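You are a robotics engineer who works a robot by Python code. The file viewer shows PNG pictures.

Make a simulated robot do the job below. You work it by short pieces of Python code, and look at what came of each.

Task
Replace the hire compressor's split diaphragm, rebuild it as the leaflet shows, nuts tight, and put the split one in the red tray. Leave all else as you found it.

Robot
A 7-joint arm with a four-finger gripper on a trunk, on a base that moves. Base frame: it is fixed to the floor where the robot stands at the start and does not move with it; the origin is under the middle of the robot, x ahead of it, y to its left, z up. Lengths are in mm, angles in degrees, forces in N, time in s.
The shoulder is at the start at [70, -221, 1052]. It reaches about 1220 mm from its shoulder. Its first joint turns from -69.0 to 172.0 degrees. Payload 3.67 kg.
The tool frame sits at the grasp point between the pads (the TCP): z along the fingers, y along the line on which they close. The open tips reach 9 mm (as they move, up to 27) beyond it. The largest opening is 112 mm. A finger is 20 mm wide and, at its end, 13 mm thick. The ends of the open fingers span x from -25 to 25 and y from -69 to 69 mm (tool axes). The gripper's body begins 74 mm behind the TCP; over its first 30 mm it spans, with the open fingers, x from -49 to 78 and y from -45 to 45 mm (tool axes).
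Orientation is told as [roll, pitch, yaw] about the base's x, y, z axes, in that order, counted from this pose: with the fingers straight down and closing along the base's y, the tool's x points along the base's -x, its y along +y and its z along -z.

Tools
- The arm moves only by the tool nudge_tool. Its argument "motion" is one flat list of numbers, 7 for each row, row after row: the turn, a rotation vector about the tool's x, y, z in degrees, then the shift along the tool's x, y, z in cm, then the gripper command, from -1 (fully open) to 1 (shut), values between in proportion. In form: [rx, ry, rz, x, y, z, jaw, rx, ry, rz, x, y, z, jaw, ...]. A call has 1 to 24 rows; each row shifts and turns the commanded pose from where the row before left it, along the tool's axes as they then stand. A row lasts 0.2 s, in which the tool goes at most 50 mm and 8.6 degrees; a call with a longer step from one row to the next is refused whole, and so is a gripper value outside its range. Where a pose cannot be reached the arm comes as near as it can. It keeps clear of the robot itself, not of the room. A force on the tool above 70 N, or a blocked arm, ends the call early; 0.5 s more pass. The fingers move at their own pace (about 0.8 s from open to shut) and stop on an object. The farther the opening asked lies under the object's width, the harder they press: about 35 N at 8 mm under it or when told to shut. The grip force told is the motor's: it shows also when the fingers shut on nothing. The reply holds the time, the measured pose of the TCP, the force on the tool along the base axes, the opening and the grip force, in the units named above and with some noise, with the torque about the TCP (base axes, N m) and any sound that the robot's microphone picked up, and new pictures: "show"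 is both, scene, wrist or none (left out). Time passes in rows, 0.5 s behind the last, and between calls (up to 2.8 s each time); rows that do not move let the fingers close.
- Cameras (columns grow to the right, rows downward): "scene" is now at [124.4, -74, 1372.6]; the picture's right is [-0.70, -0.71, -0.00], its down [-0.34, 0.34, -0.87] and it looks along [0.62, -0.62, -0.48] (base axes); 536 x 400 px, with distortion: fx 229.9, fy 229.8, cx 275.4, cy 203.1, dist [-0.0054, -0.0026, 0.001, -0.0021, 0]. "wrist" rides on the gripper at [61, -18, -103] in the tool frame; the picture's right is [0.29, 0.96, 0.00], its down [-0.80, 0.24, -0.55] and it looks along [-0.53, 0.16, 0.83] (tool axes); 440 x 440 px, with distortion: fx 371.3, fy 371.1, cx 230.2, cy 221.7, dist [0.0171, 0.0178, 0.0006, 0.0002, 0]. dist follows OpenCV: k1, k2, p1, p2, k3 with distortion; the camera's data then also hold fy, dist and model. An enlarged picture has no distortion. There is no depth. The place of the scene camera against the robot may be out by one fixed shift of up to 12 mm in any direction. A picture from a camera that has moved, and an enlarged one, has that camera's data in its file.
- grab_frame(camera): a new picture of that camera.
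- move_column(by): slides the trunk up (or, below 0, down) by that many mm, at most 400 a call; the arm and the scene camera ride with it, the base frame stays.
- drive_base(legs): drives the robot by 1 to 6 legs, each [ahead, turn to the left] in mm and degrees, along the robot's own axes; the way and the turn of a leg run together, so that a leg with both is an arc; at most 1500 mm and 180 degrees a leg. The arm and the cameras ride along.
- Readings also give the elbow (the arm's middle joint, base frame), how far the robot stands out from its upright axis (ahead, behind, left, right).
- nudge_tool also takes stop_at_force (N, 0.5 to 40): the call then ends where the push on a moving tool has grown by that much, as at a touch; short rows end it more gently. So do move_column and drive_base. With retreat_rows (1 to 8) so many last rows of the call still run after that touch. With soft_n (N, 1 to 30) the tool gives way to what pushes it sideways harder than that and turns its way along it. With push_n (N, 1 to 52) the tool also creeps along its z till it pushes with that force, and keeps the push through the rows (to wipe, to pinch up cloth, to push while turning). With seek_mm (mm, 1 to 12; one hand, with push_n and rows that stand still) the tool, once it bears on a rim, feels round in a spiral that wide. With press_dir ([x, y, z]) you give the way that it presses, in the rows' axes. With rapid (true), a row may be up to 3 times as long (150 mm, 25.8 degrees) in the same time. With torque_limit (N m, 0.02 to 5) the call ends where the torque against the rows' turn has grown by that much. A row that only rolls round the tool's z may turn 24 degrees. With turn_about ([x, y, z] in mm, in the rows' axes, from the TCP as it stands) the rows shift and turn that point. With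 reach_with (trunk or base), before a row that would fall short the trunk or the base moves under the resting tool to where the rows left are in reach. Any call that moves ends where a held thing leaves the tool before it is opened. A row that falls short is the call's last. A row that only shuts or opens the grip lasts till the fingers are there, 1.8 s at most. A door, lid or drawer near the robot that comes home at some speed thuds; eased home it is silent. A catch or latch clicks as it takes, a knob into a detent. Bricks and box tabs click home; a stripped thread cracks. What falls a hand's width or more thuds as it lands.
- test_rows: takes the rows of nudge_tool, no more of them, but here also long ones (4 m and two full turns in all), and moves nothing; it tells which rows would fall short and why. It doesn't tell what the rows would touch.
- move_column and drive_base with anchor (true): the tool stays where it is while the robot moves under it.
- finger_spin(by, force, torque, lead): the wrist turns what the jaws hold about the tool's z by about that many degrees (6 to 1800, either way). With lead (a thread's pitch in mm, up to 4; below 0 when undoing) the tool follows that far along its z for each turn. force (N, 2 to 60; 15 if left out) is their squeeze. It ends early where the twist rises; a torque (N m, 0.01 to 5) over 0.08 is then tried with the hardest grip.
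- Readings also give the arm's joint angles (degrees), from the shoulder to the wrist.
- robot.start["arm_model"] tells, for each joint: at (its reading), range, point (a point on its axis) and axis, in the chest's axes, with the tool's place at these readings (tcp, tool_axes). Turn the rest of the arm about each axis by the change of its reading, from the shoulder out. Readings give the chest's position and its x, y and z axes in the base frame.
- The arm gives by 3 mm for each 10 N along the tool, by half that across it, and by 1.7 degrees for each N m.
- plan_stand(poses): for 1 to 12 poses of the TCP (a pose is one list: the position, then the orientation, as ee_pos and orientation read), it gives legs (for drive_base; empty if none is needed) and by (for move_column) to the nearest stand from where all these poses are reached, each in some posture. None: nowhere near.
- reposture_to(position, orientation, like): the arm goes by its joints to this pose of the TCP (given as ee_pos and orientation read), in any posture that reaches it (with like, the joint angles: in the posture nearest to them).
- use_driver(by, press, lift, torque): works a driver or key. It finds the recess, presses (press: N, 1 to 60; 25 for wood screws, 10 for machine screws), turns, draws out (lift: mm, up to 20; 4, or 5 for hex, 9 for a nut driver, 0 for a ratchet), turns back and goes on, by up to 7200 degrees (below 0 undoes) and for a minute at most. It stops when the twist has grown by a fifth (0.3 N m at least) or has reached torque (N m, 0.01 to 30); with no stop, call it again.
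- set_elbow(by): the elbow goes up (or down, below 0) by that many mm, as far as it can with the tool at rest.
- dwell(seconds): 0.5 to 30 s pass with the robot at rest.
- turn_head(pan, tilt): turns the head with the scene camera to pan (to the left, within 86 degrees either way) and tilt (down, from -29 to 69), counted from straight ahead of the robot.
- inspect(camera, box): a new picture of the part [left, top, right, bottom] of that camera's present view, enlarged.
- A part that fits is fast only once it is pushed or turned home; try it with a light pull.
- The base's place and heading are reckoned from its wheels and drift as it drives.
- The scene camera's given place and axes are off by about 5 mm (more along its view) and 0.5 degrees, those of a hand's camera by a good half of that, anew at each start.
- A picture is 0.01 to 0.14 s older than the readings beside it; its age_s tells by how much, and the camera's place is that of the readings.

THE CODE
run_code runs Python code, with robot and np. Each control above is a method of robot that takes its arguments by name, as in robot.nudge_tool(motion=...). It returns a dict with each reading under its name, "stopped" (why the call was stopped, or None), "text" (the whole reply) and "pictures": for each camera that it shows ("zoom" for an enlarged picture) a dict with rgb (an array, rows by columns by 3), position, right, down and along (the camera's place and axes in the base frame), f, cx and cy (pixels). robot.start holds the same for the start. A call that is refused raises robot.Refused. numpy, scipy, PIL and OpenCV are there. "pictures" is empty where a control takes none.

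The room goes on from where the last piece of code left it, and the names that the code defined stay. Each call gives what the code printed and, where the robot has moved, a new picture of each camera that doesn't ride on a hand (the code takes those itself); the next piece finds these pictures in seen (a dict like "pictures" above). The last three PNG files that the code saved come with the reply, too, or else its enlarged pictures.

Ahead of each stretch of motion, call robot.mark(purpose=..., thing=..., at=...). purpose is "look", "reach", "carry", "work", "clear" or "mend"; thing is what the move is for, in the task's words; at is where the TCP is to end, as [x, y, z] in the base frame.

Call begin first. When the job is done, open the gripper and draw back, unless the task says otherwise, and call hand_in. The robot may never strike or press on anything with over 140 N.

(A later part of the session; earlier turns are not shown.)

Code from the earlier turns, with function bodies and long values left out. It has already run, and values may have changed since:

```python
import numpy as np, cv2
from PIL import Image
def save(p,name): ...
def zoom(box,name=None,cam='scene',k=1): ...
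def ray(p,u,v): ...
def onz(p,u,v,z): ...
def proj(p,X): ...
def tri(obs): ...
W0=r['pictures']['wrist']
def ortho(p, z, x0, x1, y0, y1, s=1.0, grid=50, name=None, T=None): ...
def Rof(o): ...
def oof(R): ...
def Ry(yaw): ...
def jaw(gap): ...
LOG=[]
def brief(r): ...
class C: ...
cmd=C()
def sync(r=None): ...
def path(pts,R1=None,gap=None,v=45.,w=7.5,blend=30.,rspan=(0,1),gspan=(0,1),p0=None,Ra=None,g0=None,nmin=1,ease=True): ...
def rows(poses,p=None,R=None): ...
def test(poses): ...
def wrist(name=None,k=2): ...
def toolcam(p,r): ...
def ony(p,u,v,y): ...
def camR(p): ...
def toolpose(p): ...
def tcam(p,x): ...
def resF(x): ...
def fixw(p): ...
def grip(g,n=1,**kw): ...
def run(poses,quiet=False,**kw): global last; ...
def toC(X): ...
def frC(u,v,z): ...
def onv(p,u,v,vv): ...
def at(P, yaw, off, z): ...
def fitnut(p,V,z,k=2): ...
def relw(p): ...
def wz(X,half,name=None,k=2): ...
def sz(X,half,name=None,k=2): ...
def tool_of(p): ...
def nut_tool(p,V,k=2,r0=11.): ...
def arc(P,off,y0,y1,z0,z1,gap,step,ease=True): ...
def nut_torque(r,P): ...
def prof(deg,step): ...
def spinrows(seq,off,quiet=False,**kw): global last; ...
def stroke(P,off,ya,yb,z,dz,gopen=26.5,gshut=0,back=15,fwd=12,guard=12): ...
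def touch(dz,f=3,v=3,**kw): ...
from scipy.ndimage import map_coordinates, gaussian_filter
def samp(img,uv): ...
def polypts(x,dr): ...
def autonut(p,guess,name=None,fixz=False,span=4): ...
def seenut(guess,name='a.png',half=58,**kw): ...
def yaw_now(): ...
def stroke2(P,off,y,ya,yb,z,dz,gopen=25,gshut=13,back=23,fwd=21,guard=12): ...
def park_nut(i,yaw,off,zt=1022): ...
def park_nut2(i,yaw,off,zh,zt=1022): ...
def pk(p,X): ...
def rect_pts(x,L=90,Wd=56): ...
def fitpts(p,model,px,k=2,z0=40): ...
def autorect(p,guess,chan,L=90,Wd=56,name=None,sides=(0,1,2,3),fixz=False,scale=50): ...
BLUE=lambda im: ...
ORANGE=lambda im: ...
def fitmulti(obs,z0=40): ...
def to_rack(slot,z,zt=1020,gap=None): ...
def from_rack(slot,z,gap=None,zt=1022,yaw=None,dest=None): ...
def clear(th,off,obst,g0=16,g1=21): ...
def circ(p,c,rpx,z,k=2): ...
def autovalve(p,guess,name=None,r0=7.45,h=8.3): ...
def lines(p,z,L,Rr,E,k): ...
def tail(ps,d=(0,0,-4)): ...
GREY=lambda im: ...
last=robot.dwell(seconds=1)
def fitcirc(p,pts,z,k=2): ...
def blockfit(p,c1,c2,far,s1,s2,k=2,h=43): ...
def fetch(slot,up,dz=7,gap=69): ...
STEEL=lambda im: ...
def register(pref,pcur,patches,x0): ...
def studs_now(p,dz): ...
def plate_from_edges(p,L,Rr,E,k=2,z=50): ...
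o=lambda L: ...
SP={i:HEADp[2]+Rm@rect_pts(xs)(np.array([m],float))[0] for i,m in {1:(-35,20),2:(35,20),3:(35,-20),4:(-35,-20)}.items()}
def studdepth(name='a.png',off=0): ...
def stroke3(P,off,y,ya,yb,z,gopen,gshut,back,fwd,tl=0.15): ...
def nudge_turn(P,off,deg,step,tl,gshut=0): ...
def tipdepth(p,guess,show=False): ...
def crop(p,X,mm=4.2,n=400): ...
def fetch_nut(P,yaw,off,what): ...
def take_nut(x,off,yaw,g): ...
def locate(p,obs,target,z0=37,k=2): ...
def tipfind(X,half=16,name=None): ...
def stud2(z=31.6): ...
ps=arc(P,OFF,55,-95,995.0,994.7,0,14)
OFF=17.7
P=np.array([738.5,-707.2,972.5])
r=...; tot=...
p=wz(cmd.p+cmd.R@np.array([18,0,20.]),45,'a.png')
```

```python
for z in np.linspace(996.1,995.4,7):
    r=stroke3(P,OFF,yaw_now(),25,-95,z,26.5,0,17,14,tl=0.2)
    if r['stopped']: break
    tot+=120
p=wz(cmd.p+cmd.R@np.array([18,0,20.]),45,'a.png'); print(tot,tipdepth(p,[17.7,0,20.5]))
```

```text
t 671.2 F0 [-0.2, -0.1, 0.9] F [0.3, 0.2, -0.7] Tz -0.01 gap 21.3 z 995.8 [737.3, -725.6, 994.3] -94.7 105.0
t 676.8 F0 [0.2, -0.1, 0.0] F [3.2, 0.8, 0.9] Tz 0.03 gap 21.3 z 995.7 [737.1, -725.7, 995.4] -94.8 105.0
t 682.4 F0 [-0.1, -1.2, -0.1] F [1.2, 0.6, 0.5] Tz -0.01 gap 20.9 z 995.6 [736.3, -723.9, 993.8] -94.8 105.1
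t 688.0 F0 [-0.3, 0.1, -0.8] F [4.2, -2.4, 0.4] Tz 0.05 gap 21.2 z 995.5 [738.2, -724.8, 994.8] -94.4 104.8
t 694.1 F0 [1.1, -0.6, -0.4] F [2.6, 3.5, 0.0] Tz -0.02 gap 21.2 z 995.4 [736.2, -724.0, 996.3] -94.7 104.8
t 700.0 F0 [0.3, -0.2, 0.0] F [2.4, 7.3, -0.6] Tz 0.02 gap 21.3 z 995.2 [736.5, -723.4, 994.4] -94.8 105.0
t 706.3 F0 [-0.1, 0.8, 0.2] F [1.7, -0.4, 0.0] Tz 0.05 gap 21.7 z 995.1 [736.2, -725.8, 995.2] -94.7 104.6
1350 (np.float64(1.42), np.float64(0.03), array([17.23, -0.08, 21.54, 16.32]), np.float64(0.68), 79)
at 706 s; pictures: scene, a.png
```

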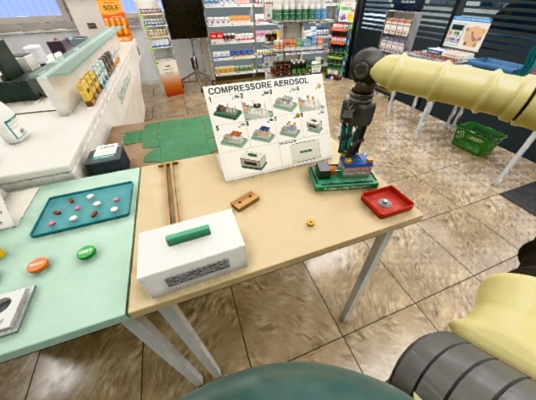

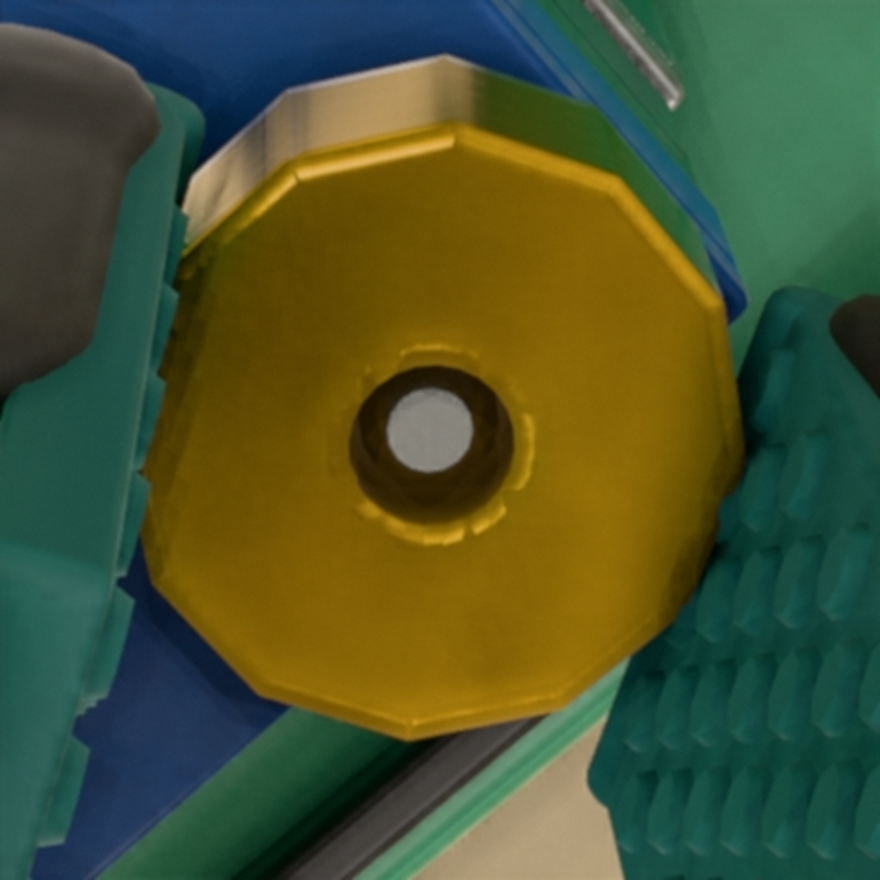

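```python
z=994.6
ps=[(cmd.p.copy(),cmd.R.copy(),26.5)]+arc(P,OFF,yaw_now(),25,cmd.p[2],z,26.5,17)
r=run(ps,quiet=True,rapid=True,stop_at_force=12); assert not r['stopped']
ps=[(cmd.p.copy(),cmd.R.copy(),0)]+arc(P,OFF,25,-50,z,z-.2,0,8.4,False)+arc(P,OFF,-50,-99,z-.2,z-.3,0,3.5,False)
r=run(ps,torque_limit=0.2); print(nut_torque(r,P))
p=wz(cmd.p+cmd.R@np.array([18,0,20.]),45,'a.png'); print(tot+25-yaw_now(),tipdepth(p,[17.7,0,21]))
```

```text
t 715.4 pos [737.3, -724.6, 994.5] ori [0.3, 0.2, -95.4] F [0.2, 2.5, -0.1] T [0.06, 0.0, -0.16] gap 21.0 gf 35.1 stop stopped in row 24: the torque grew by the amount asked; the commanded pose is now the measured one
    joint angles: [144.6, 71.4, 42.9, 104.2, -73.8, -91.7, 105.4]
    joints allow a turn about the tool's z of: [70.0, -270.0]
    stopped in row 24: the torque grew by the amount asked; the commanded pose is now the measured one
    cmd [ 737.3 -724.6  994.5] meas-cmd [0. 0. 0.] [0. 0. 0.] 24 rows
-0.15952000000000013
1470.3999999999999 (np.float64(1.22), np.float64(0.04), array([17.21, -0.07, 20.46, 14.16]), np.float64(0.69), 78)
at 715 s; pictures: scene, a.png
```

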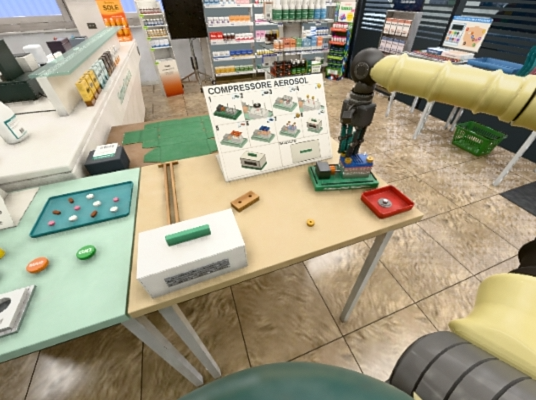

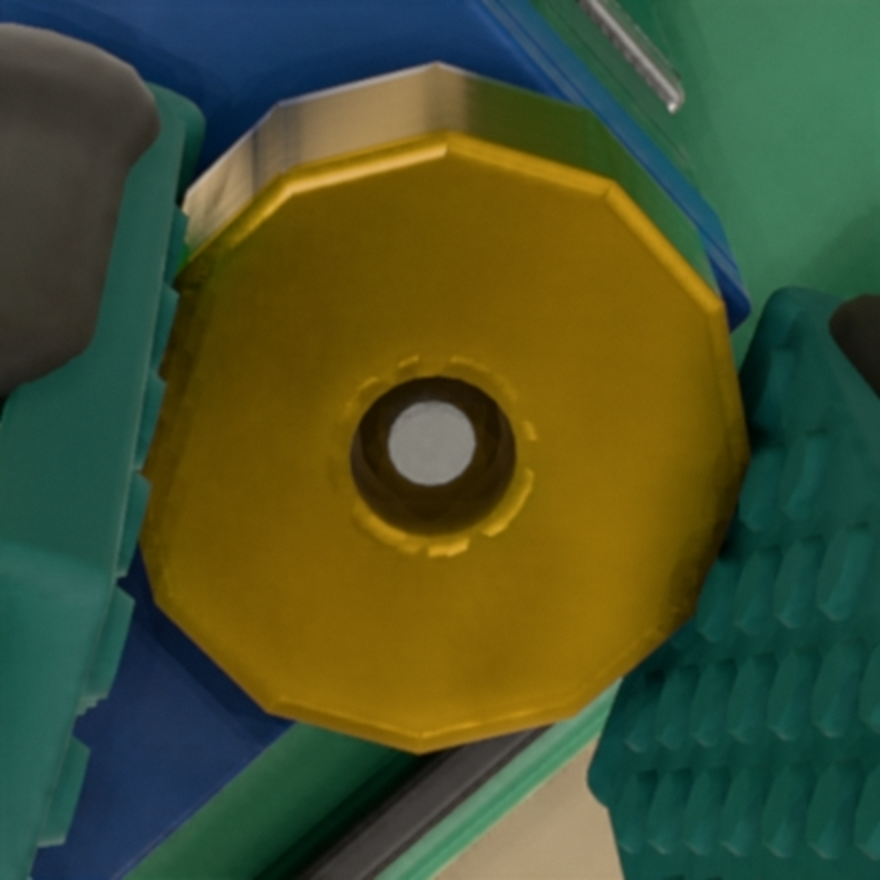

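```python
OFF=17.4
x=fetch_nut((648.8,-463.0),-20,OFF,'nut for the back-right stud')
```

```text
t 719.8 pos [661.4, -469.6, 920.9] ori [-0.1, 0.2, -19.3] F [-0.3, -0.1, -0.1] T [-0.04, -0.01, 0.05] gap 29.6 gf 0.0 stop None
    joint angles: [140.3, 67.7, 46.6, 135.1, -74.6, -81.4, 62.2]
    joints allow a turn about the tool's z of: [110.0, -230.0]
    cmd [ 665.15 -468.95  923.  ] meas-cmd [-3.75 -0.65 -2.1 ] [-0.03  0.22  0.7 ] 17 rows
nut in hand [14.22  1.97 31.69 14.08] 0.39
at 720 s; pictures: scene, a.png
```

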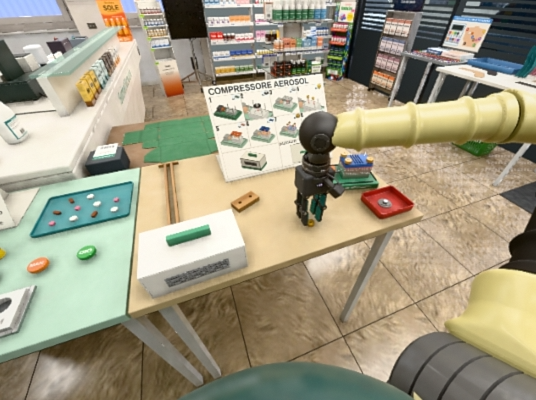

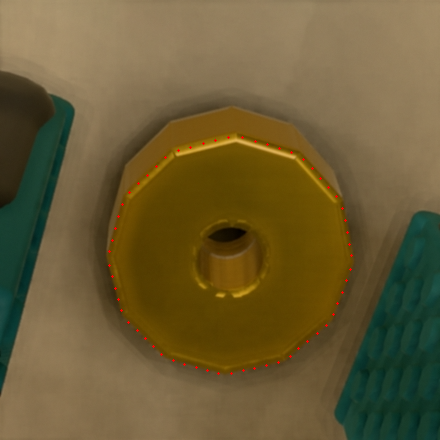

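```python
x=take_nut(np.array([15.0,1.5,30.3]),OFF,-20,0); x=seenut([OFF,0,20.5],'a.png')
```

```text
nut in hand [16.53  0.3  22.66 14.09] 0.43
t 722.5 pos [664.8, -469.0, 912.8] ori [0.1, 0.1, -19.3] F [0.9, 0.1, 0.7] T [0.06, 0.03, -0.02] gap 21.1 gf 35.3 stop None
    mean force: [0.32, 0.28, 1.07]
    joint angles: [138.8, 67.6, 47.0, 134.9, -75.5, -80.8, 62.4]
    joints allow a turn about the tool's z of: [110.0, -230.0]
    cmd [ 668.28 -468.43  913.7 ] meas-cmd [-3.48 -0.57 -0.9 ] [0.13 0.06 0.7 ] 3 rows
nut in hand [17.28 -0.02 21.17 15.55] 0.4
nut in hand [17.29 -0.03 21.15 15.67] 0.42
at 722 s; pictures: scene, a.png
```

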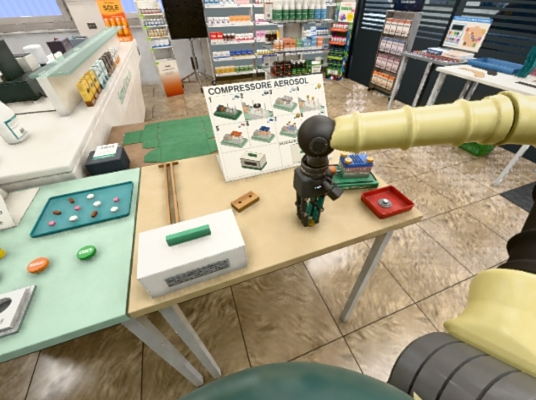

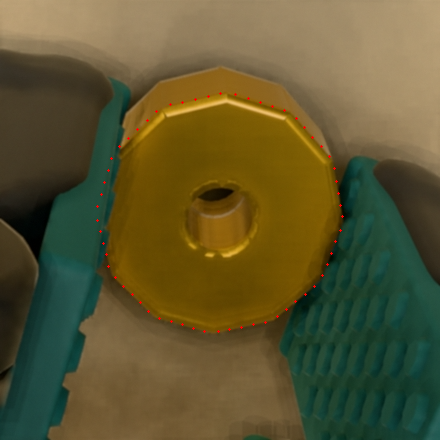

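```python
cmd.R=Rof([0.05,0.1,-19.45]); cmd.p=np.array([665.2,-469.0,913.2])
q,R=at(SP[3],55,17.2,1017)
robot.mark(purpose='carry',thing='nut for the back-right stud',at=[q[0],q[1],997])
ps=path([[cmd.p[0],cmd.p[1],1042],[q[0],q[1],1042],q],R,blend=[60,22],rspan=(.1,.88))
r=run(tail(ps))
w=wrist('b.png'); x=seenut([17.3,0,21],'a.png')
```

```text
t 726.8 pos [707.0, -751.0, 1014.9] ori [-0.1, 0.0, 54.7] F [-0.9, -0.8, -0.4] T [0.0, -0.01, 0.0] gap 21.1 gf 34.6 stop None
    joint angles: [140.6, 76.7, 52.1, 103.9, -77.3, -98.7, -46.6]
    joints allow a turn about the tool's z of: [220.0, -120.0]
    cmd [ 708.65 -750.09 1013.  ] meas-cmd [-1.65 -0.91  1.9 ] [-0.06 -0.08 -0.3 ] 18 rows
nut in hand [17.03  0.08 21.6  14.27] 0.74
at 727 s; pictures: scene, b.png, a.png
```

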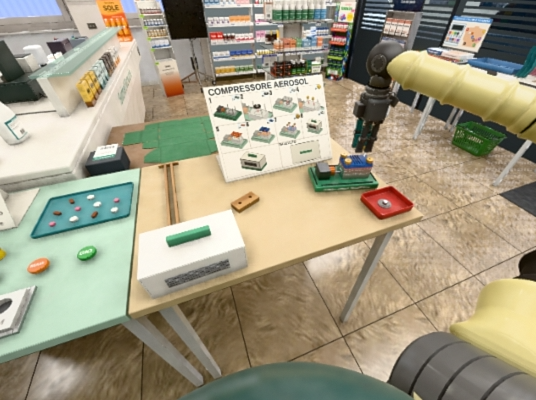

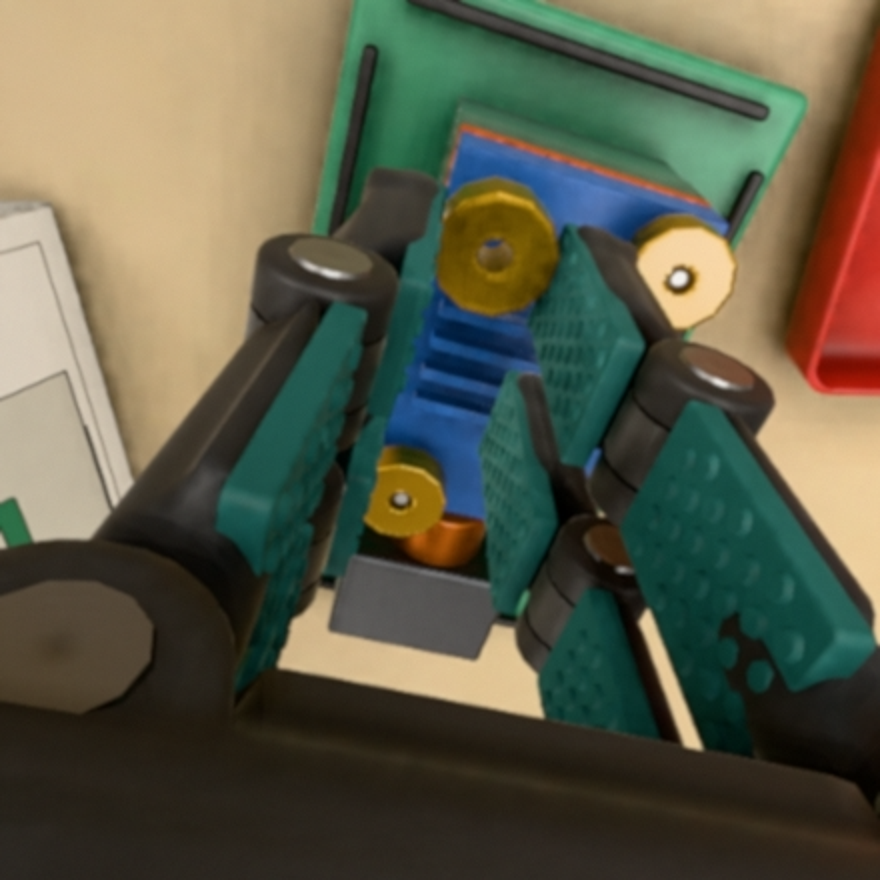

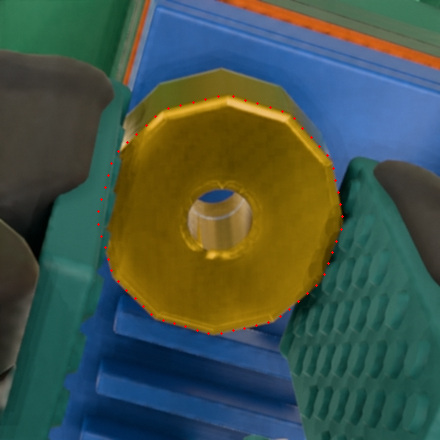

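```python
def zoom_px(u,v,half): return relw(zoom([u-half,v-half,u+half,v+half],None,cam='wrist'))
def spot(p):
    g=gaussian_filter(p['rgb'].astype(float).min(2),2)
    m=(g>np.percentile(g,99)-22).astype(np.uint8); m=cv2.morphologyEx(m,cv2.MORPH_OPEN,np.ones((15,15),np.uint8)); n,lab,st,ce=cv2.connectedComponentsWithStats(m)
    i=1+np.argmax(st[1:,4]); return ce[i],st[i]
pa=zoom_px(340,139,14); pb=zoom_px(200,249,14); ca,sa=spot(pa); cb,sb=spot(pb); print(ca,sa,cb,sb)
Image.fromarray(np.hstack([pa['rgb'],pb['rgb']])).save('a.png')
for z in (40,41,42,43):
    s2=onz(tool_of(pa),*ca,z); s4=onz(tool_of(pb),*cb,z); d=(s2-s4)[:2]
    print(z,s2,s4,np.linalg.norm(d),s4[:2]+d*4900/6500-np.array([-d[1],d[0]])*2800/6500, np.degrees(np.arctan2(d[1],d[0])))
p=wz(cmd.p+cmd.R@np.array([17,0,21.5]),20,'b.png',k=2)
```

```text
[211.99 223.52] [ 158  172  109  104 8903] [228.04 218.3 ] [ 184  189   88   57 4179]
40 [17.25 38.75 40.  ] [-51.9  -0.2  40. ] 79.36431225027549 [17.01 -0.62] 29.396414800030595
41 [16.96 39.15 41.  ] [-52.68  -0.08  41.  ] 79.92944426129463 [16.72 -0.51] 29.396414800030595
42 [16.68 39.55 42.  ] [-53.45   0.04  42.  ] 80.49457627231381 [16.44 -0.39] 29.396414800030588
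43 [16.4  39.95 43.  ] [-54.23   0.16  43.  ] 81.05970828333297 [16.15 -0.27] 29.396414800030588
at 727 s; pictures: a.png, b.png
```

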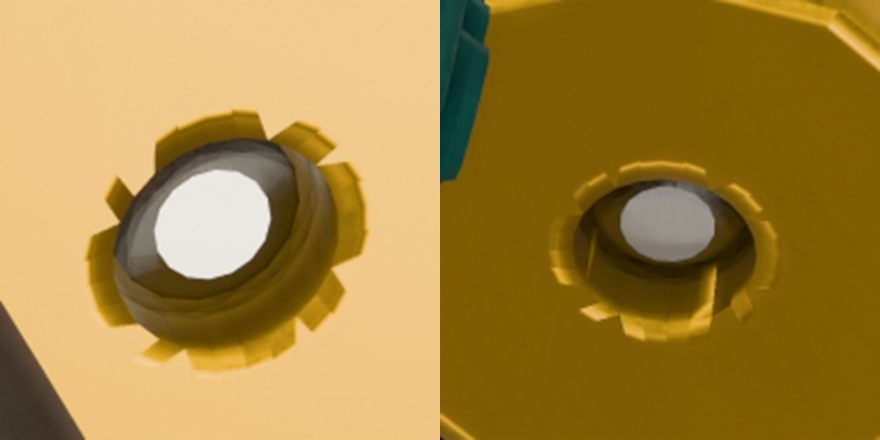

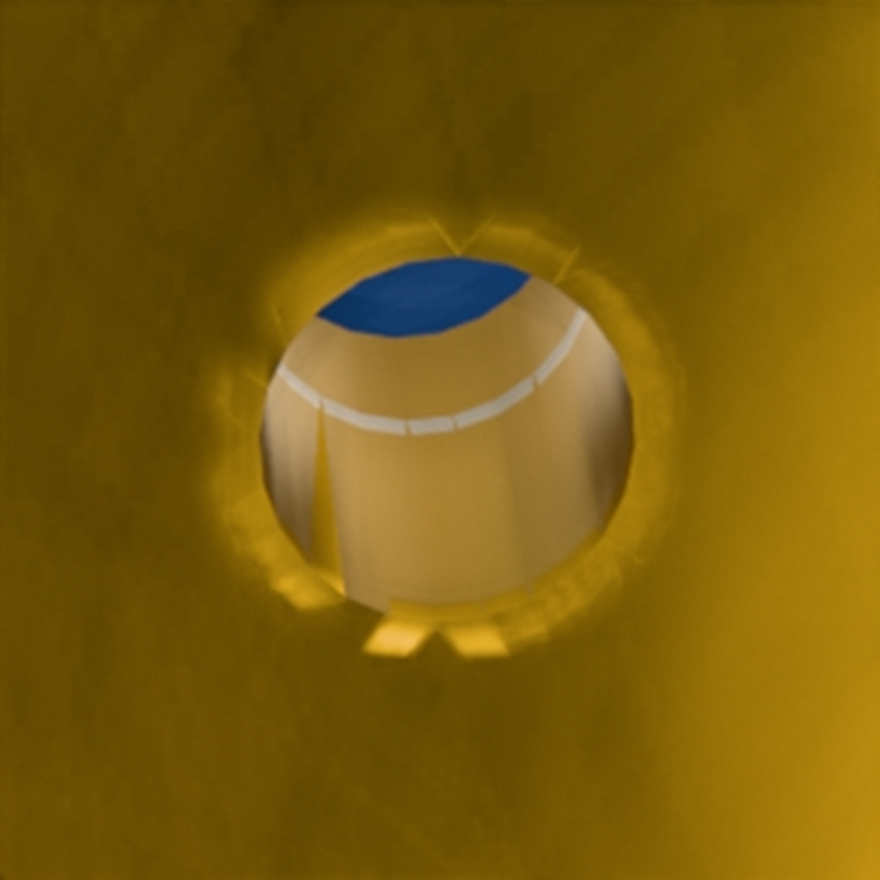

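```python
print(fitcirc(p,[(262,440),(633,430),(460,257),(430,617),(318,315),(585,310),(300,555),(600,535)],21.7))
r=run(path([cmd.p+[0,0,-6]],v=3,ease=False),stop_at_force=5)
def stud3(zs):
    z=np.mean(zs); T=relw(dict(W0))
    ua=proj(T,cmd.p+cmd.R@np.array([16.7,39.3,z]))[0]; ub=proj(T,cmd.p+cmd.R@np.array([-53,0,z]))[0]
    pa=zoom_px(*ua,15); pb=zoom_px(*ub,15); ca,sa=spot(pa); cb,sb=spot(pb); print(ca,sa,cb,sb)
    Image.fromarray(np.hstack([pa['rgb'],pb['rgb']])).save('a.png')
    for z in zs:
        s2=onz(tool_of(pa),*ca,z); s4=onz(tool_of(pb),*cb,z); d=(s2-s4)[:2]
        print(z,s2,s4,np.linalg.norm(d),s4[:2]+d*4900/6500-np.array([-d[1],d[0]])*2800/6500, np.degrees(np.arctan2(d[1],d[0])))
stud3((34.5,35.5,36.5))
```

```text
(array([16.95,  0.16,  2.85]), np.float64(0.04))
t 727.5 pos [707.8, -751.1, 1007.6] ori [-0.1, 0.0, 54.7] F [-0.2, -0.1, 0.1] T [0.02, -0.01, -0.03] gap 21.1 gf 34.9 stop None
    joint angles: [140.3, 76.9, 51.8, 104.1, -77.6, -98.2, -46.6]
    joints allow a turn about the tool's z of: [220.0, -120.0]
    cmd [ 708.65 -750.09 1007.  ] meas-cmd [-0.85 -1.01  0.6 ] [-0.06 -0.08 -0.3 ] 2 rows
[225.69 232.69] [ 172  183  108  101 8617] [219.25 234.89] [ 176  207   86   54 3881]
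34.5 [16.7  39.19 34.5 ] [-52.82   0.01  34.5 ] 79.80690698885913 [16.47 -0.4 ] 29.40287174350058
35.5 [16.41 39.61 35.5 ] [-53.64   0.14  35.5 ] 80.3983540469687 [16.17 -0.28] 29.40287174350058
36.5 [16.11 40.03 36.5 ] [-54.45   0.26  36.5 ] 80.98980110507831 [15.87 -0.16] 29.402871743500583
at 728 s; pictures: scene, a.png
```

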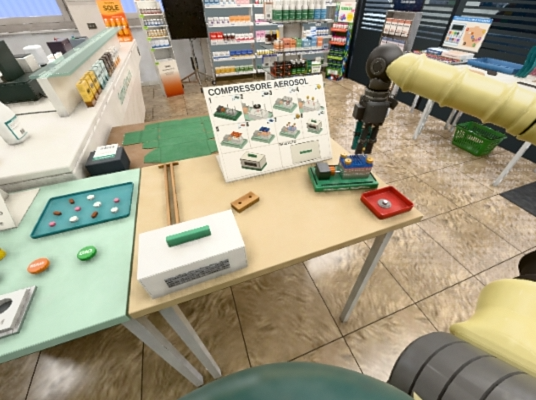

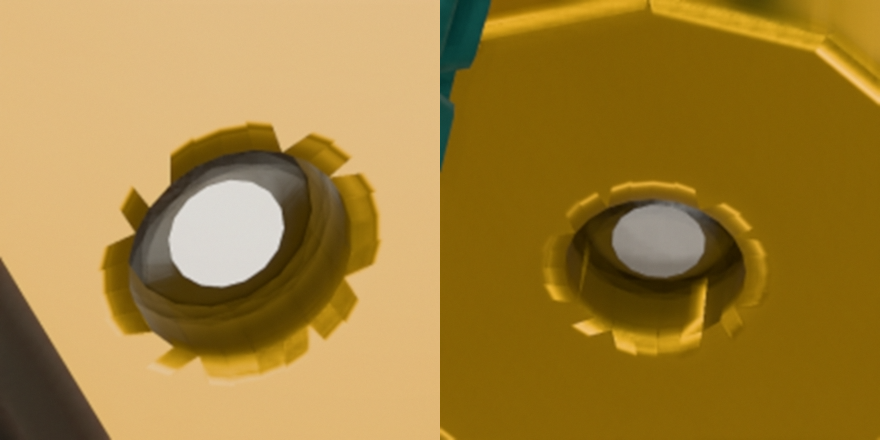

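```python
q=cmd.p+cmd.R@np.array([-.5,-.4,0])
ps=[(q+[0,0,-.8],cmd.R,0)]+path([q+[0,0,-10]],v=2.5,ease=False,p0=q+[0,0,-.8])
r=run(ps,stop_at_force=6)
p=wz(cmd.p+cmd.R@np.array([17,0,21.]),45,'a.png'); print(tipdepth(p,[17,0,21.5]))
```

```text
t 728.8 pos [708.1, -750.9, 997.5] ori [0.0, 0.1, 54.9] F [-1.4, 2.7, -0.9] T [0.04, 0.02, -0.05] gap 21.1 gf 34.3 stop None
    joint angles: [139.9, 76.9, 51.3, 104.3, -77.8, -97.5, -46.6]
    joints allow a turn about the tool's z of: [220.0, -120.0]
    cmd [ 709.26 -749.91  997.  ] meas-cmd [-1.16 -0.99  0.5 ] [-0.08  0.06 -0.1 ] 5 rows
(np.float64(4.51), np.float64(-0.03), array([17.08,  0.06, 21.47, 14.73]), np.float64(0.81), 33)
at 729 s; pictures: scene, a.png
```

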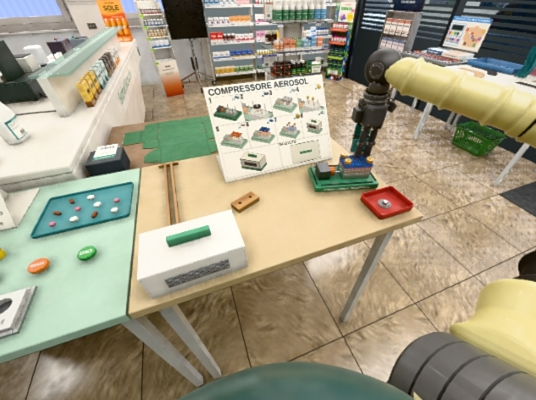

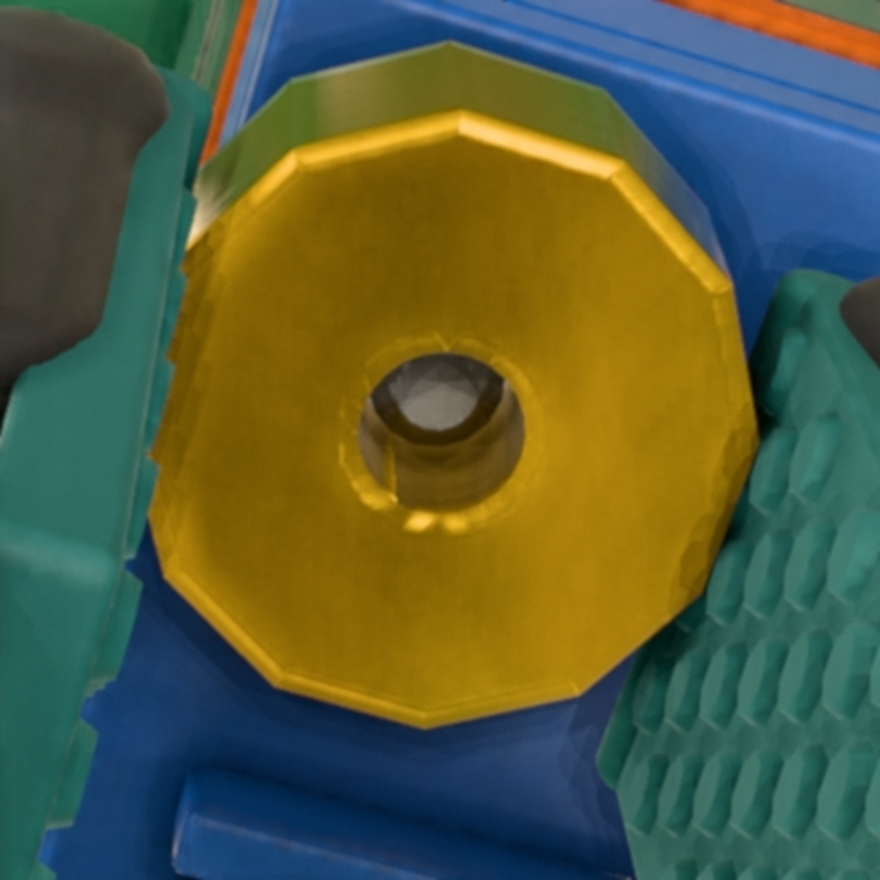

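```python
OFF=17.2
P=cmd.p+cmd.R[:,0]*OFF+np.array([-.2,.35,0]); P[2]=972.5; print(P)
robot.mark(purpose='work',thing='nut on the back-right stud',at=list(at(P,-95,OFF,995.4)[0]))
ps=[(*at(P,55,OFF,995.7),0)]+arc(P,OFF,55,-95,995.7,995.4,0,14)
r=run(ps,rapid=True,torque_limit=0.2); print(nut_torque(r,P)); tot=150
p=wz(cmd.p+cmd.R@np.array([17,0,21.]),45,'a.png'); print(tipdepth(p,[17,0,21.5]))
```

```text
[ 699.19 -763.65  972.5 ]
t 731.8 pos [699.0, -781.0, 999.2] ori [-0.2, -0.2, -95.1] F [-2.4, -3.5, 2.6] T [-0.08, 0.09, 0.02] gap 21.1 gf 34.9 stop None
    joint angles: [144.7, 77.7, 46.1, 102.0, -78.4, -97.9, 99.6]
    joints allow a turn about the tool's z of: [70.0, -270.0]
    cmd [ 697.7  -780.78  995.4 ] meas-cmd [ 1.3  -0.22  3.8 ] [-0.18  0.22 -0.1 ] 13 rows
-0.015876141423818286
(np.float64(4.05), np.float64(-0.06), array([17.22, -0.04, 21.2 , 15.8 ]), np.float64(0.74), 34)
at 732 s; pictures: scene, a.png
```

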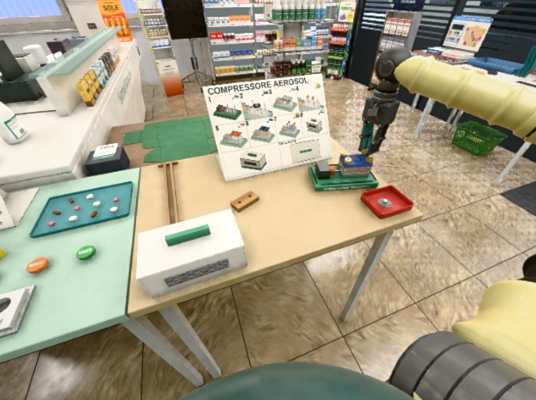

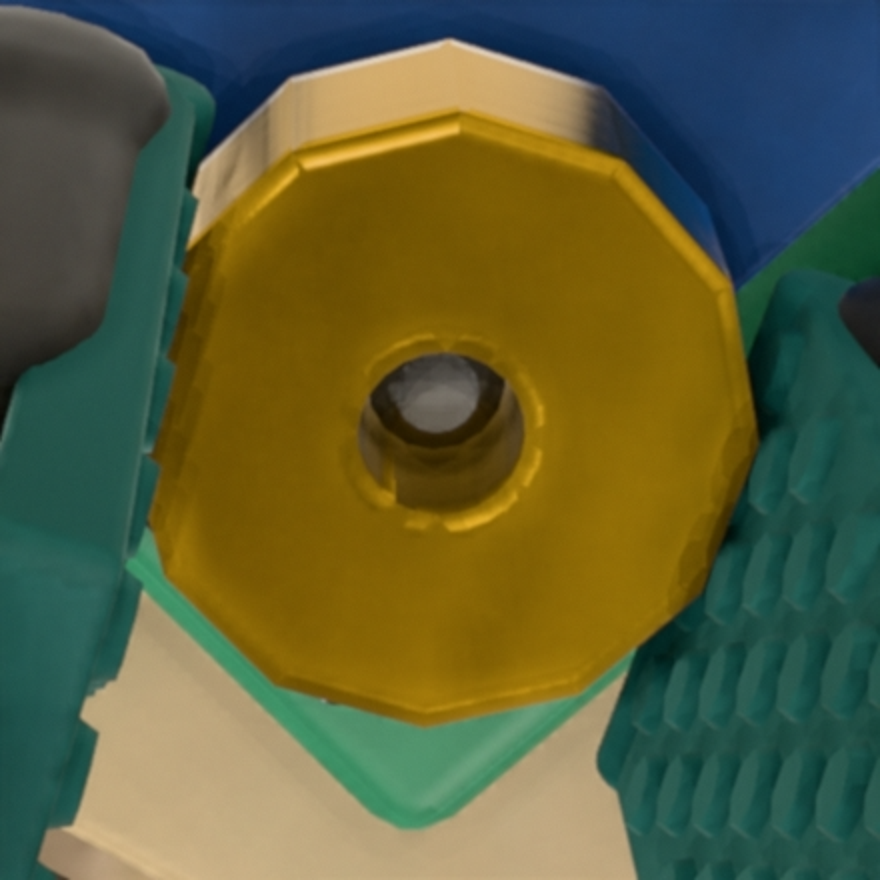

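```python
P=P+[-.25,-.3,0]
for z in (995.5,995.3,995.1):
    r=stroke3(P,OFF,yaw_now(),25,-95,z,26.5,0,17,14,tl=0.2)
    if r['stopped']: break
    tot+=120
p=wz(cmd.p+cmd.R@np.array([17,0,21.]),45,'a.png'); print(tot,tipdepth(p,[17.2,0,21]))
```

```text
t 738.3 F0 [-0.1, -0.2, 0.0] F [-0.6, -1.1, 0.4] Tz -0.03 gap 21.1 z 995.2 [697.2, -782.2, 997.1] -95.0 99.3
t 743.5 F0 [0.5, -0.2, 0.2] F [-0.2, -1.0, 2.4] Tz 0.01 gap 21.2 z 995.0 [697.8, -781.3, 996.5] -95.1 99.4
t 748.7 F0 [-0.6, -0.2, -0.2] F [4.1, -0.8, -0.5] Tz 0.03 gap 21.1 z 994.8 [697.5, -781.8, 996.6] -95.2 99.7
510 (np.float64(3.21), np.float64(0.0), array([16.72, -0.04, 20.19, 16.11]), np.float64(0.71), 39)
at 749 s; pictures: scene, a.png
```

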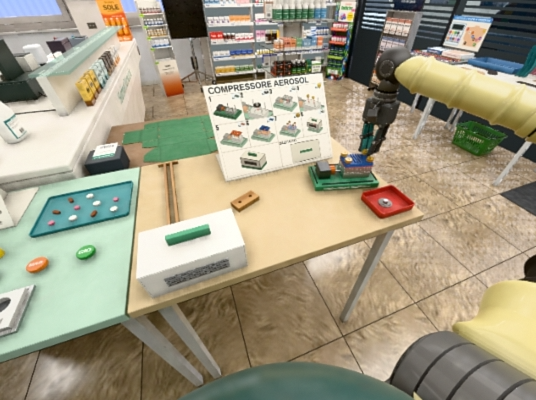

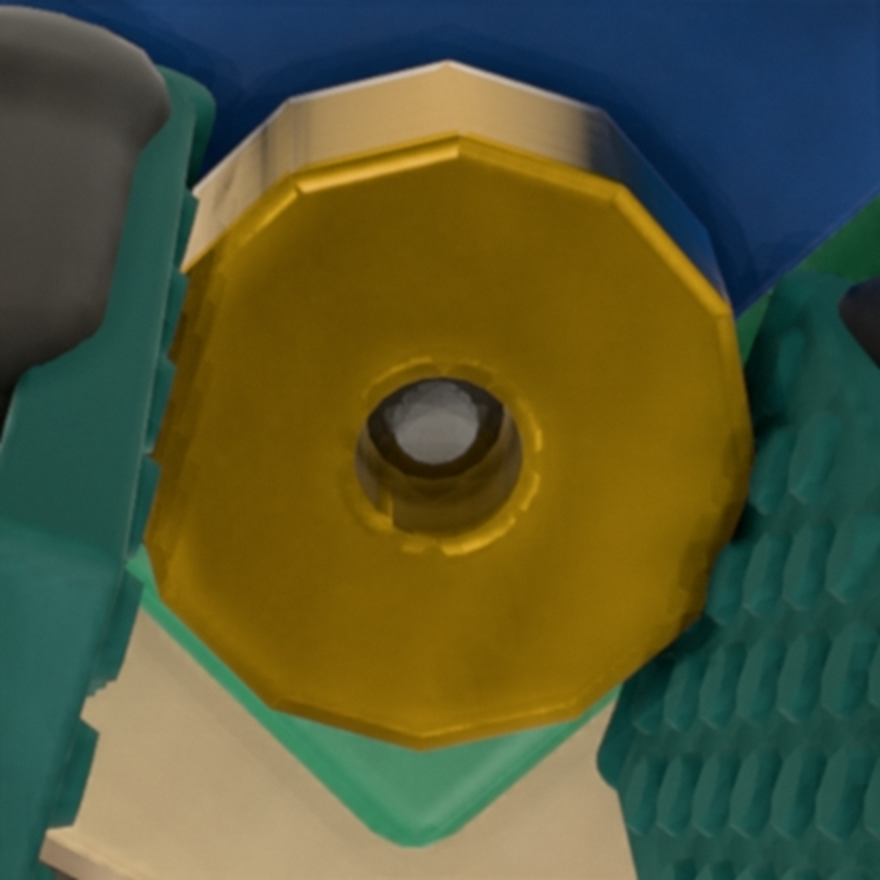

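```python
for z in np.linspace(995.0,993.8,7):
    r=stroke3(P,OFF,yaw_now(),25,-95,z,26.5,0,17,14,tl=0.2)
    if r['stopped']: break
    tot+=120
p=wz(cmd.p+cmd.R@np.array([17,0,21.]),45,'a.png'); print(tot,tipdepth(p,[17.2,0,21]))
```

```text
t 754.1 F0 [0.3, -0.1, 0.2] F [1.6, -5.5, 2.1] Tz -0.0 gap 21.1 z 994.7 [696.8, -783.0, 997.1] -95.1 99.9
t 760.5 F0 [-0.3, 0.5, -0.1] F [1.7, 0.0, 0.0] Tz -0.0 gap 21.2 z 994.5 [696.5, -780.9, 996.8] -95.0 99.5
t 766.0 F0 [-0.4, 0.1, 0.6] F [-0.2, -1.6, -0.4] Tz -0.02 gap 21.3 z 994.3 [695.3, -779.9, 997.5] -95.0 99.5
t 771.5 F0 [-0.4, 0.2, 0.7] F [1.4, -3.0, -0.2] Tz 0.02 gap 21.1 z 994.1 [696.9, -781.5, 996.2] -95.0 100.1
t 777.0 F0 [-0.4, 0.2, -0.3] F [1.2, -3.4, -3.0] Tz -0.02 gap 21.1 z 993.9 [695.9, -782.2, 996.6] -94.6 99.4
t 782.5 F0 [0.0, -0.1, 0.1] F [0.0, -2.3, 0.1] Tz -0.03 gap 21.3 z 993.7 [694.7, -781.8, 995.2] -94.9 99.5
t 788.1 F0 [1.2, 0.5, 0.7] F [1.0, -3.3, 0.2] Tz 0.0 gap 21.0 z 993.5 [694.8, -782.4, 997.3] -95.0 100.2
1350 (np.float64(1.38), np.float64(0.02), array([18.31, -0.06, 22.77, 15.41]), np.float64(0.69), 61)
at 788 s; pictures: scene, a.png
```

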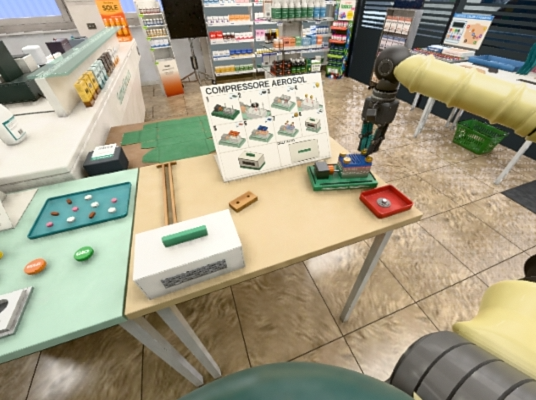

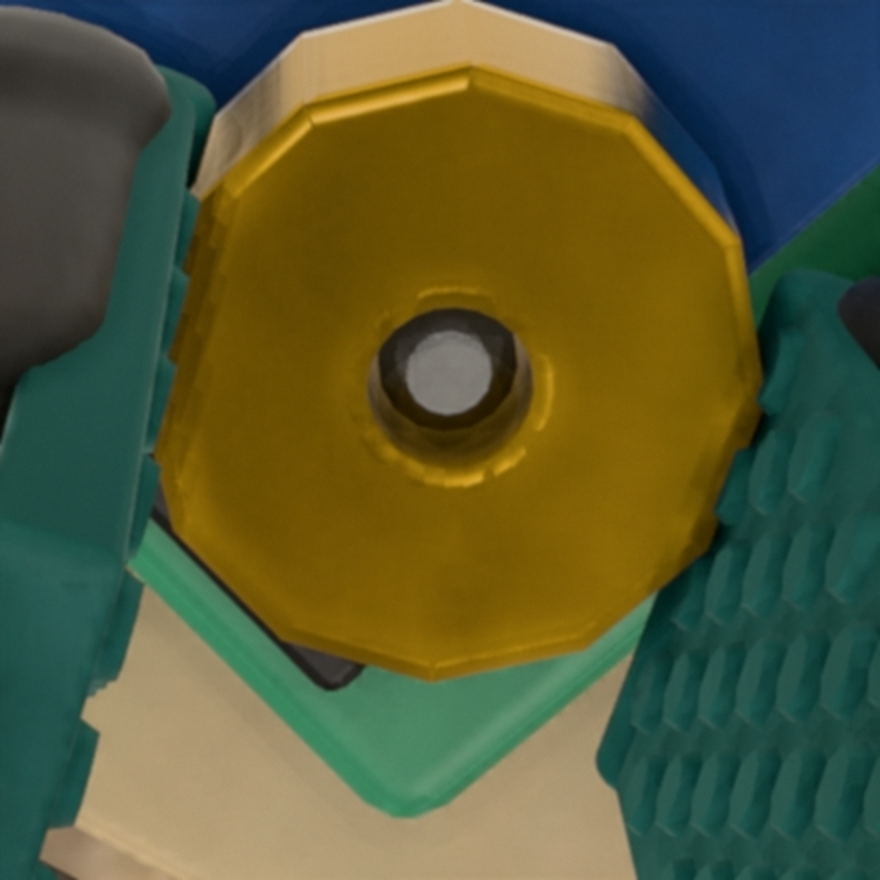

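```python
for l in LOG[-22:]:
    print(l['t'],l['robot x, y, heading'],l['chest position'],l['chest axes'][0],l['joint angles'][:3],l['elbow'],l['ee_pos'],l['contact_force'])
print(last['text'])
z_=zoom([298,130,398,205],'a.png',k=2)
```

```text
728.8 [266.9, -36.7, -16.4] [262.7, -39.5, 1053.8] [0.9596, -0.2814, -0.0001] [139.9, 76.9, 51.3] [231.7, -781.9, 1150.4] [708.1, -750.9, 997.5] [-1.4, 2.7, -0.9]
731.8 [266.9, -36.7, -16.4] [262.8, -39.5, 1051.4] [0.9596, -0.2813, 0.0] [144.7, 77.7, 46.1] [222.2, -780.0, 1148.2] [699.0, -781.0, 999.2] [-2.4, -3.5, 2.6]
735.5 [266.9, -36.7, -16.4] [263.4, -38.6, 1049.0] [0.9596, -0.2814, -0.0001] [141.3, 75.9, 49.3] [239.1, -780.7, 1155.7] [714.6, -757.3, 996.4] [-0.1, -0.2, 0.0]
738.3 [266.9, -36.7, -16.4] [262.9, -39.8, 1049.2] [0.9596, -0.2813, -0.0003] [145.0, 77.6, 45.7] [222.9, -777.5, 1146.1] [697.2, -782.2, 997.1] [-0.6, -1.1, 0.4]
740.7 [266.9, -36.7, -16.4] [262.3, -40.7, 1053.3] [0.9596, -0.2814, -0.0002] [140.7, 76.3, 49.7] [237.1, -782.8, 1157.2] [713.2, -756.6, 996.5] [0.5, -0.2, 0.2]
743.5 [266.9, -36.7, -16.5] [262.5, -38.8, 1053.5] [0.9596, -0.2815, -0.0002] [145.6, 77.6, 44.8] [218.9, -779.0, 1151.6] [697.8, -781.3, 996.5] [-0.2, -1.0, 2.4]
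745.9 [266.9, -36.7, -16.4] [263.7, -38.3, 1050.7] [0.9596, -0.2814, 0.0] [141.0, 76.0, 49.5] [238.2, -779.2, 1154.8] [714.5, -755.5, 997.4] [-0.6, -0.2, -0.2]
748.7 [266.9, -36.7, -16.4] [263.0, -38.5, 1048.5] [0.9597, -0.2812, -0.0007] [146.2, 77.6, 44.3] [219.9, -778.0, 1148.3] [697.5, -781.8, 996.6] [4.1, -0.8, -0.5]
751.2 [266.9, -36.7, -16.4] [263.1, -38.5, 1050.7] [0.9596, -0.2814, -0.0003] [140.4, 76.1, 50.3] [238.0, -777.8, 1154.4] [715.0, -755.6, 997.0] [0.3, -0.1, 0.2]
754.1 [266.9, -36.7, -16.4] [262.6, -44.3, 1052.7] [0.9596, -0.2815, -0.0004] [144.5, 77.8, 46.4] [222.5, -783.7, 1148.2] [696.8, -783.0, 997.1] [1.6, -5.5, 2.1]
757.6 [266.9, -36.7, -16.4] [262.1, -38.5, 1054.2] [0.9596, -0.2814, -0.0003] [140.0, 76.4, 50.6] [234.7, -780.8, 1155.8] [713.4, -755.2, 997.9] [-0.3, 0.5, -0.1]
760.5 [266.9, -36.7, -16.4] [263.1, -38.9, 1053.7] [0.9596, -0.2813, -0.0004] [144.9, 78.0, 45.8] [218.9, -781.2, 1149.2] [696.5, -780.9, 996.8] [1.7, 0.0, 0.0]
763.2 [266.9, -36.7, -16.4] [263.1, -39.0, 1050.6] [0.9596, -0.2814, -0.0002] [141.1, 76.2, 49.5] [235.9, -778.3, 1153.6] [713.5, -756.9, 997.0] [-0.4, 0.1, 0.6]
766.0 [266.9, -36.7, -16.4] [263.4, -39.6, 1049.2] [0.9596, -0.2813, -0.0003] [146.2, 77.7, 44.6] [219.5, -778.4, 1146.6] [695.3, -779.9, 997.5] [-0.2, -1.6, -0.4]
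768.7 [266.9, -36.7, -16.4] [262.5, -39.7, 1052.6] [0.9596, -0.2814, -0.0003] [140.3, 76.3, 50.3] [234.3, -780.5, 1154.7] [713.6, -755.7, 997.4] [-0.4, 0.2, 0.7]
771.5 [266.9, -36.7, -16.4] [262.2, -42.2, 1053.8] [0.9596, -0.2813, -0.0004] [144.3, 77.9, 46.6] [221.4, -779.4, 1149.0] [696.9, -781.5, 996.2] [1.4, -3.0, -0.2]
774.2 [266.9, -36.7, -16.4] [264.4, -39.9, 1051.9] [0.9596, -0.2814, -0.0003] [140.8, 76.2, 49.7] [236.7, -780.9, 1152.4] [713.8, -755.8, 996.0] [-0.4, 0.2, -0.3]
777.0 [266.9, -36.7, -16.4] [262.8, -43.6, 1050.7] [0.9596, -0.2814, -0.0006] [145.8, 77.7, 45.1] [224.5, -779.1, 1148.8] [695.9, -782.2, 996.6] [1.2, -3.4, -3.0]
779.7 [266.9, -36.7, -16.4] [262.9, -38.6, 1054.3] [0.9596, -0.2814, -0.0003] [141.0, 76.4, 49.3] [234.2, -784.4, 1153.2] [713.6, -756.0, 995.0] [0.0, -0.1, 0.1]
782.5 [266.9, -36.7, -16.4] [263.2, -39.7, 1052.4] [0.9596, -0.2815, -0.0004] [145.9, 77.8, 44.8] [219.8, -779.0, 1147.1] [694.7, -781.8, 995.2] [0.0, -2.3, 0.1]
785.2 [266.9, -36.7, -16.4] [263.3, -39.2, 1051.1] [0.9596, -0.2814, -0.0003] [140.9, 76.2, 49.7] [236.8, -780.3, 1154.8] [713.7, -755.6, 996.7] [1.2, 0.5, 0.7]
788.1 [266.9, -36.7, -16.4] [260.6, -46.8, 1051.6] [0.9596, -0.2814, -0.0005] [146.4, 77.4, 44.6] [221.9, -780.8, 1151.9] [694.8, -782.4, 997.3] [1.0, -3.3, 0.2]
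t: 788.1
ee_pos: [694.8, -782.4, 997.3]
orientation: [0.2, -0.4, -95.0]
contact_force: [1.0, -3.3, 0.2]
wrist_torque: [-0.07, -0.02, -0.02]
finger_gap: 21.0
gripper_force: 34.4
joint angles: [146.4, 77.4, 44.6, 102.8, -78.3, -97.6, 100.2]
elbow: [221.9, -780.8, 1151.9]
joints allow a turn about the tool's z of: [70.0, -270.0]
trunk travel left (down, up): [-500.0, 340.0]
robot x, y, heading: [266.9, -36.7, -16.4]
stands out: [676.0, 280.0, 300.0, 815.0]
chest position: [260.6, -46.8, 1051.6]
chest axes: [[0.9596, -0.2814, -0.0005], [0.2814, 0.9596, 0.0077], [-0.0017, -0.0075, 1.0]]
head pan, tilt: [-24.0, 42.0]
at 788 s; pictures: a.png
```

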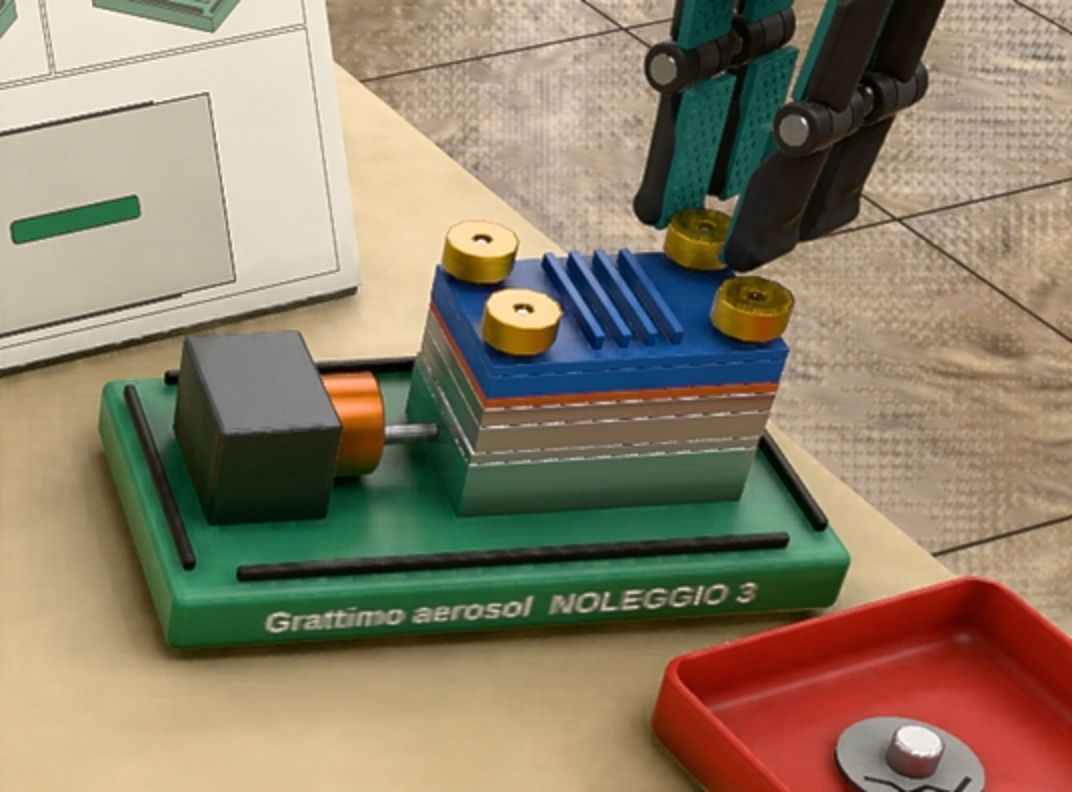

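```python
z=993.2
ps=[(cmd.p.copy(),cmd.R.copy(),26.5)]+arc(P,OFF,yaw_now(),25,cmd.p[2],z,26.5,17)
r=run(ps,rapid=True,stop_at_force=12); assert not r['stopped']
print(r['chest position'])
x=seenut([OFF,0,21],'a.png')
```

```text
t 791.0 pos [713.3, -756.3, 995.6] ori [-0.3, 0.0, 25.5] F [1.1, -0.4, 1.4] T [0.02, -0.01, 0.01] gap 26.5 gf 0.1 stop None
    joint angles: [140.3, 76.5, 50.4, 103.7, -77.9, -96.9, -17.8]
    joints allow a turn about the tool's z of: [190.0, -150.0]
    cmd [ 714.53 -756.68  993.2 ] meas-cmd [-1.23  0.38  2.4 ] [-0.27 -0.13  0.5 ] 10 rows
[261.0, -38.8, 1052.2]
nut in hand [17.17 -1.4  22.07 16.03] 0.9
at 791 s; pictures: scene, a.png
```

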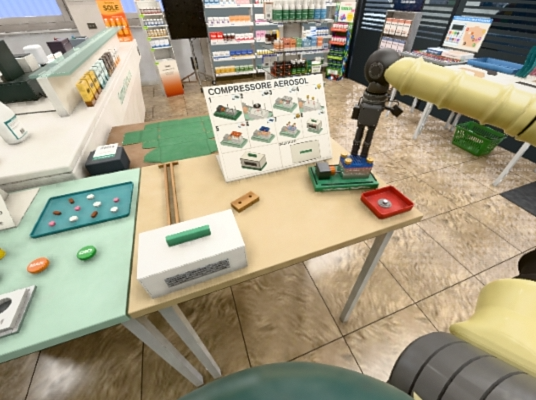

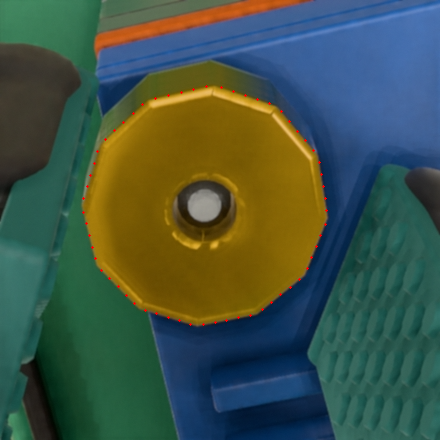

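```python
P=P+cmd.R@np.array([0,-.7,0]); z=992.3
ps=[(*at(P,25,OFF,z),0)]*2+arc(P,OFF,25,-59,z,z-.2,0,8.4,False)+arc(P,OFF,-59,-101,z-.2,z-.3,0,3.5,False)
print(len(ps))
r=run(ps,torque_limit=0.2); print(nut_torque(r,P))
p=wz(cmd.p+cmd.R@np.array([17,0,21.]),45,'a.png'); print(tot+25-yaw_now(),tipdepth(p,[17.2,0,21]))
```

```text
24
t 797.1 pos [697.2, -781.7, 996.2] ori [0.0, -0.3, -86.9] F [-0.3, -2.5, 0.6] T [-0.1, 0.09, -0.08] gap 20.8 gf 35.0 stop stopped in row 21: the torque grew by the amount asked; the commanded pose is now the measured one
    joint angles: [144.4, 77.9, 46.3, 102.1, -78.5, -97.6, 91.5]
    joints allow a turn about the tool's z of: [80.0, -260.0]
    stopped in row 21: the torque grew by the amount asked; the commanded pose is now the measured one
    cmd [ 697.2 -781.7  996.2] meas-cmd [0. 0. 0.] [0. 0. 0.] 24 rows
-0.08003367300524836
1461.9 (np.float64(1.12), np.float64(0.01), array([17.97, -0.06, 22.35, 16.56]), np.float64(0.69), 68)
at 797 s; pictures: scene, a.png
```

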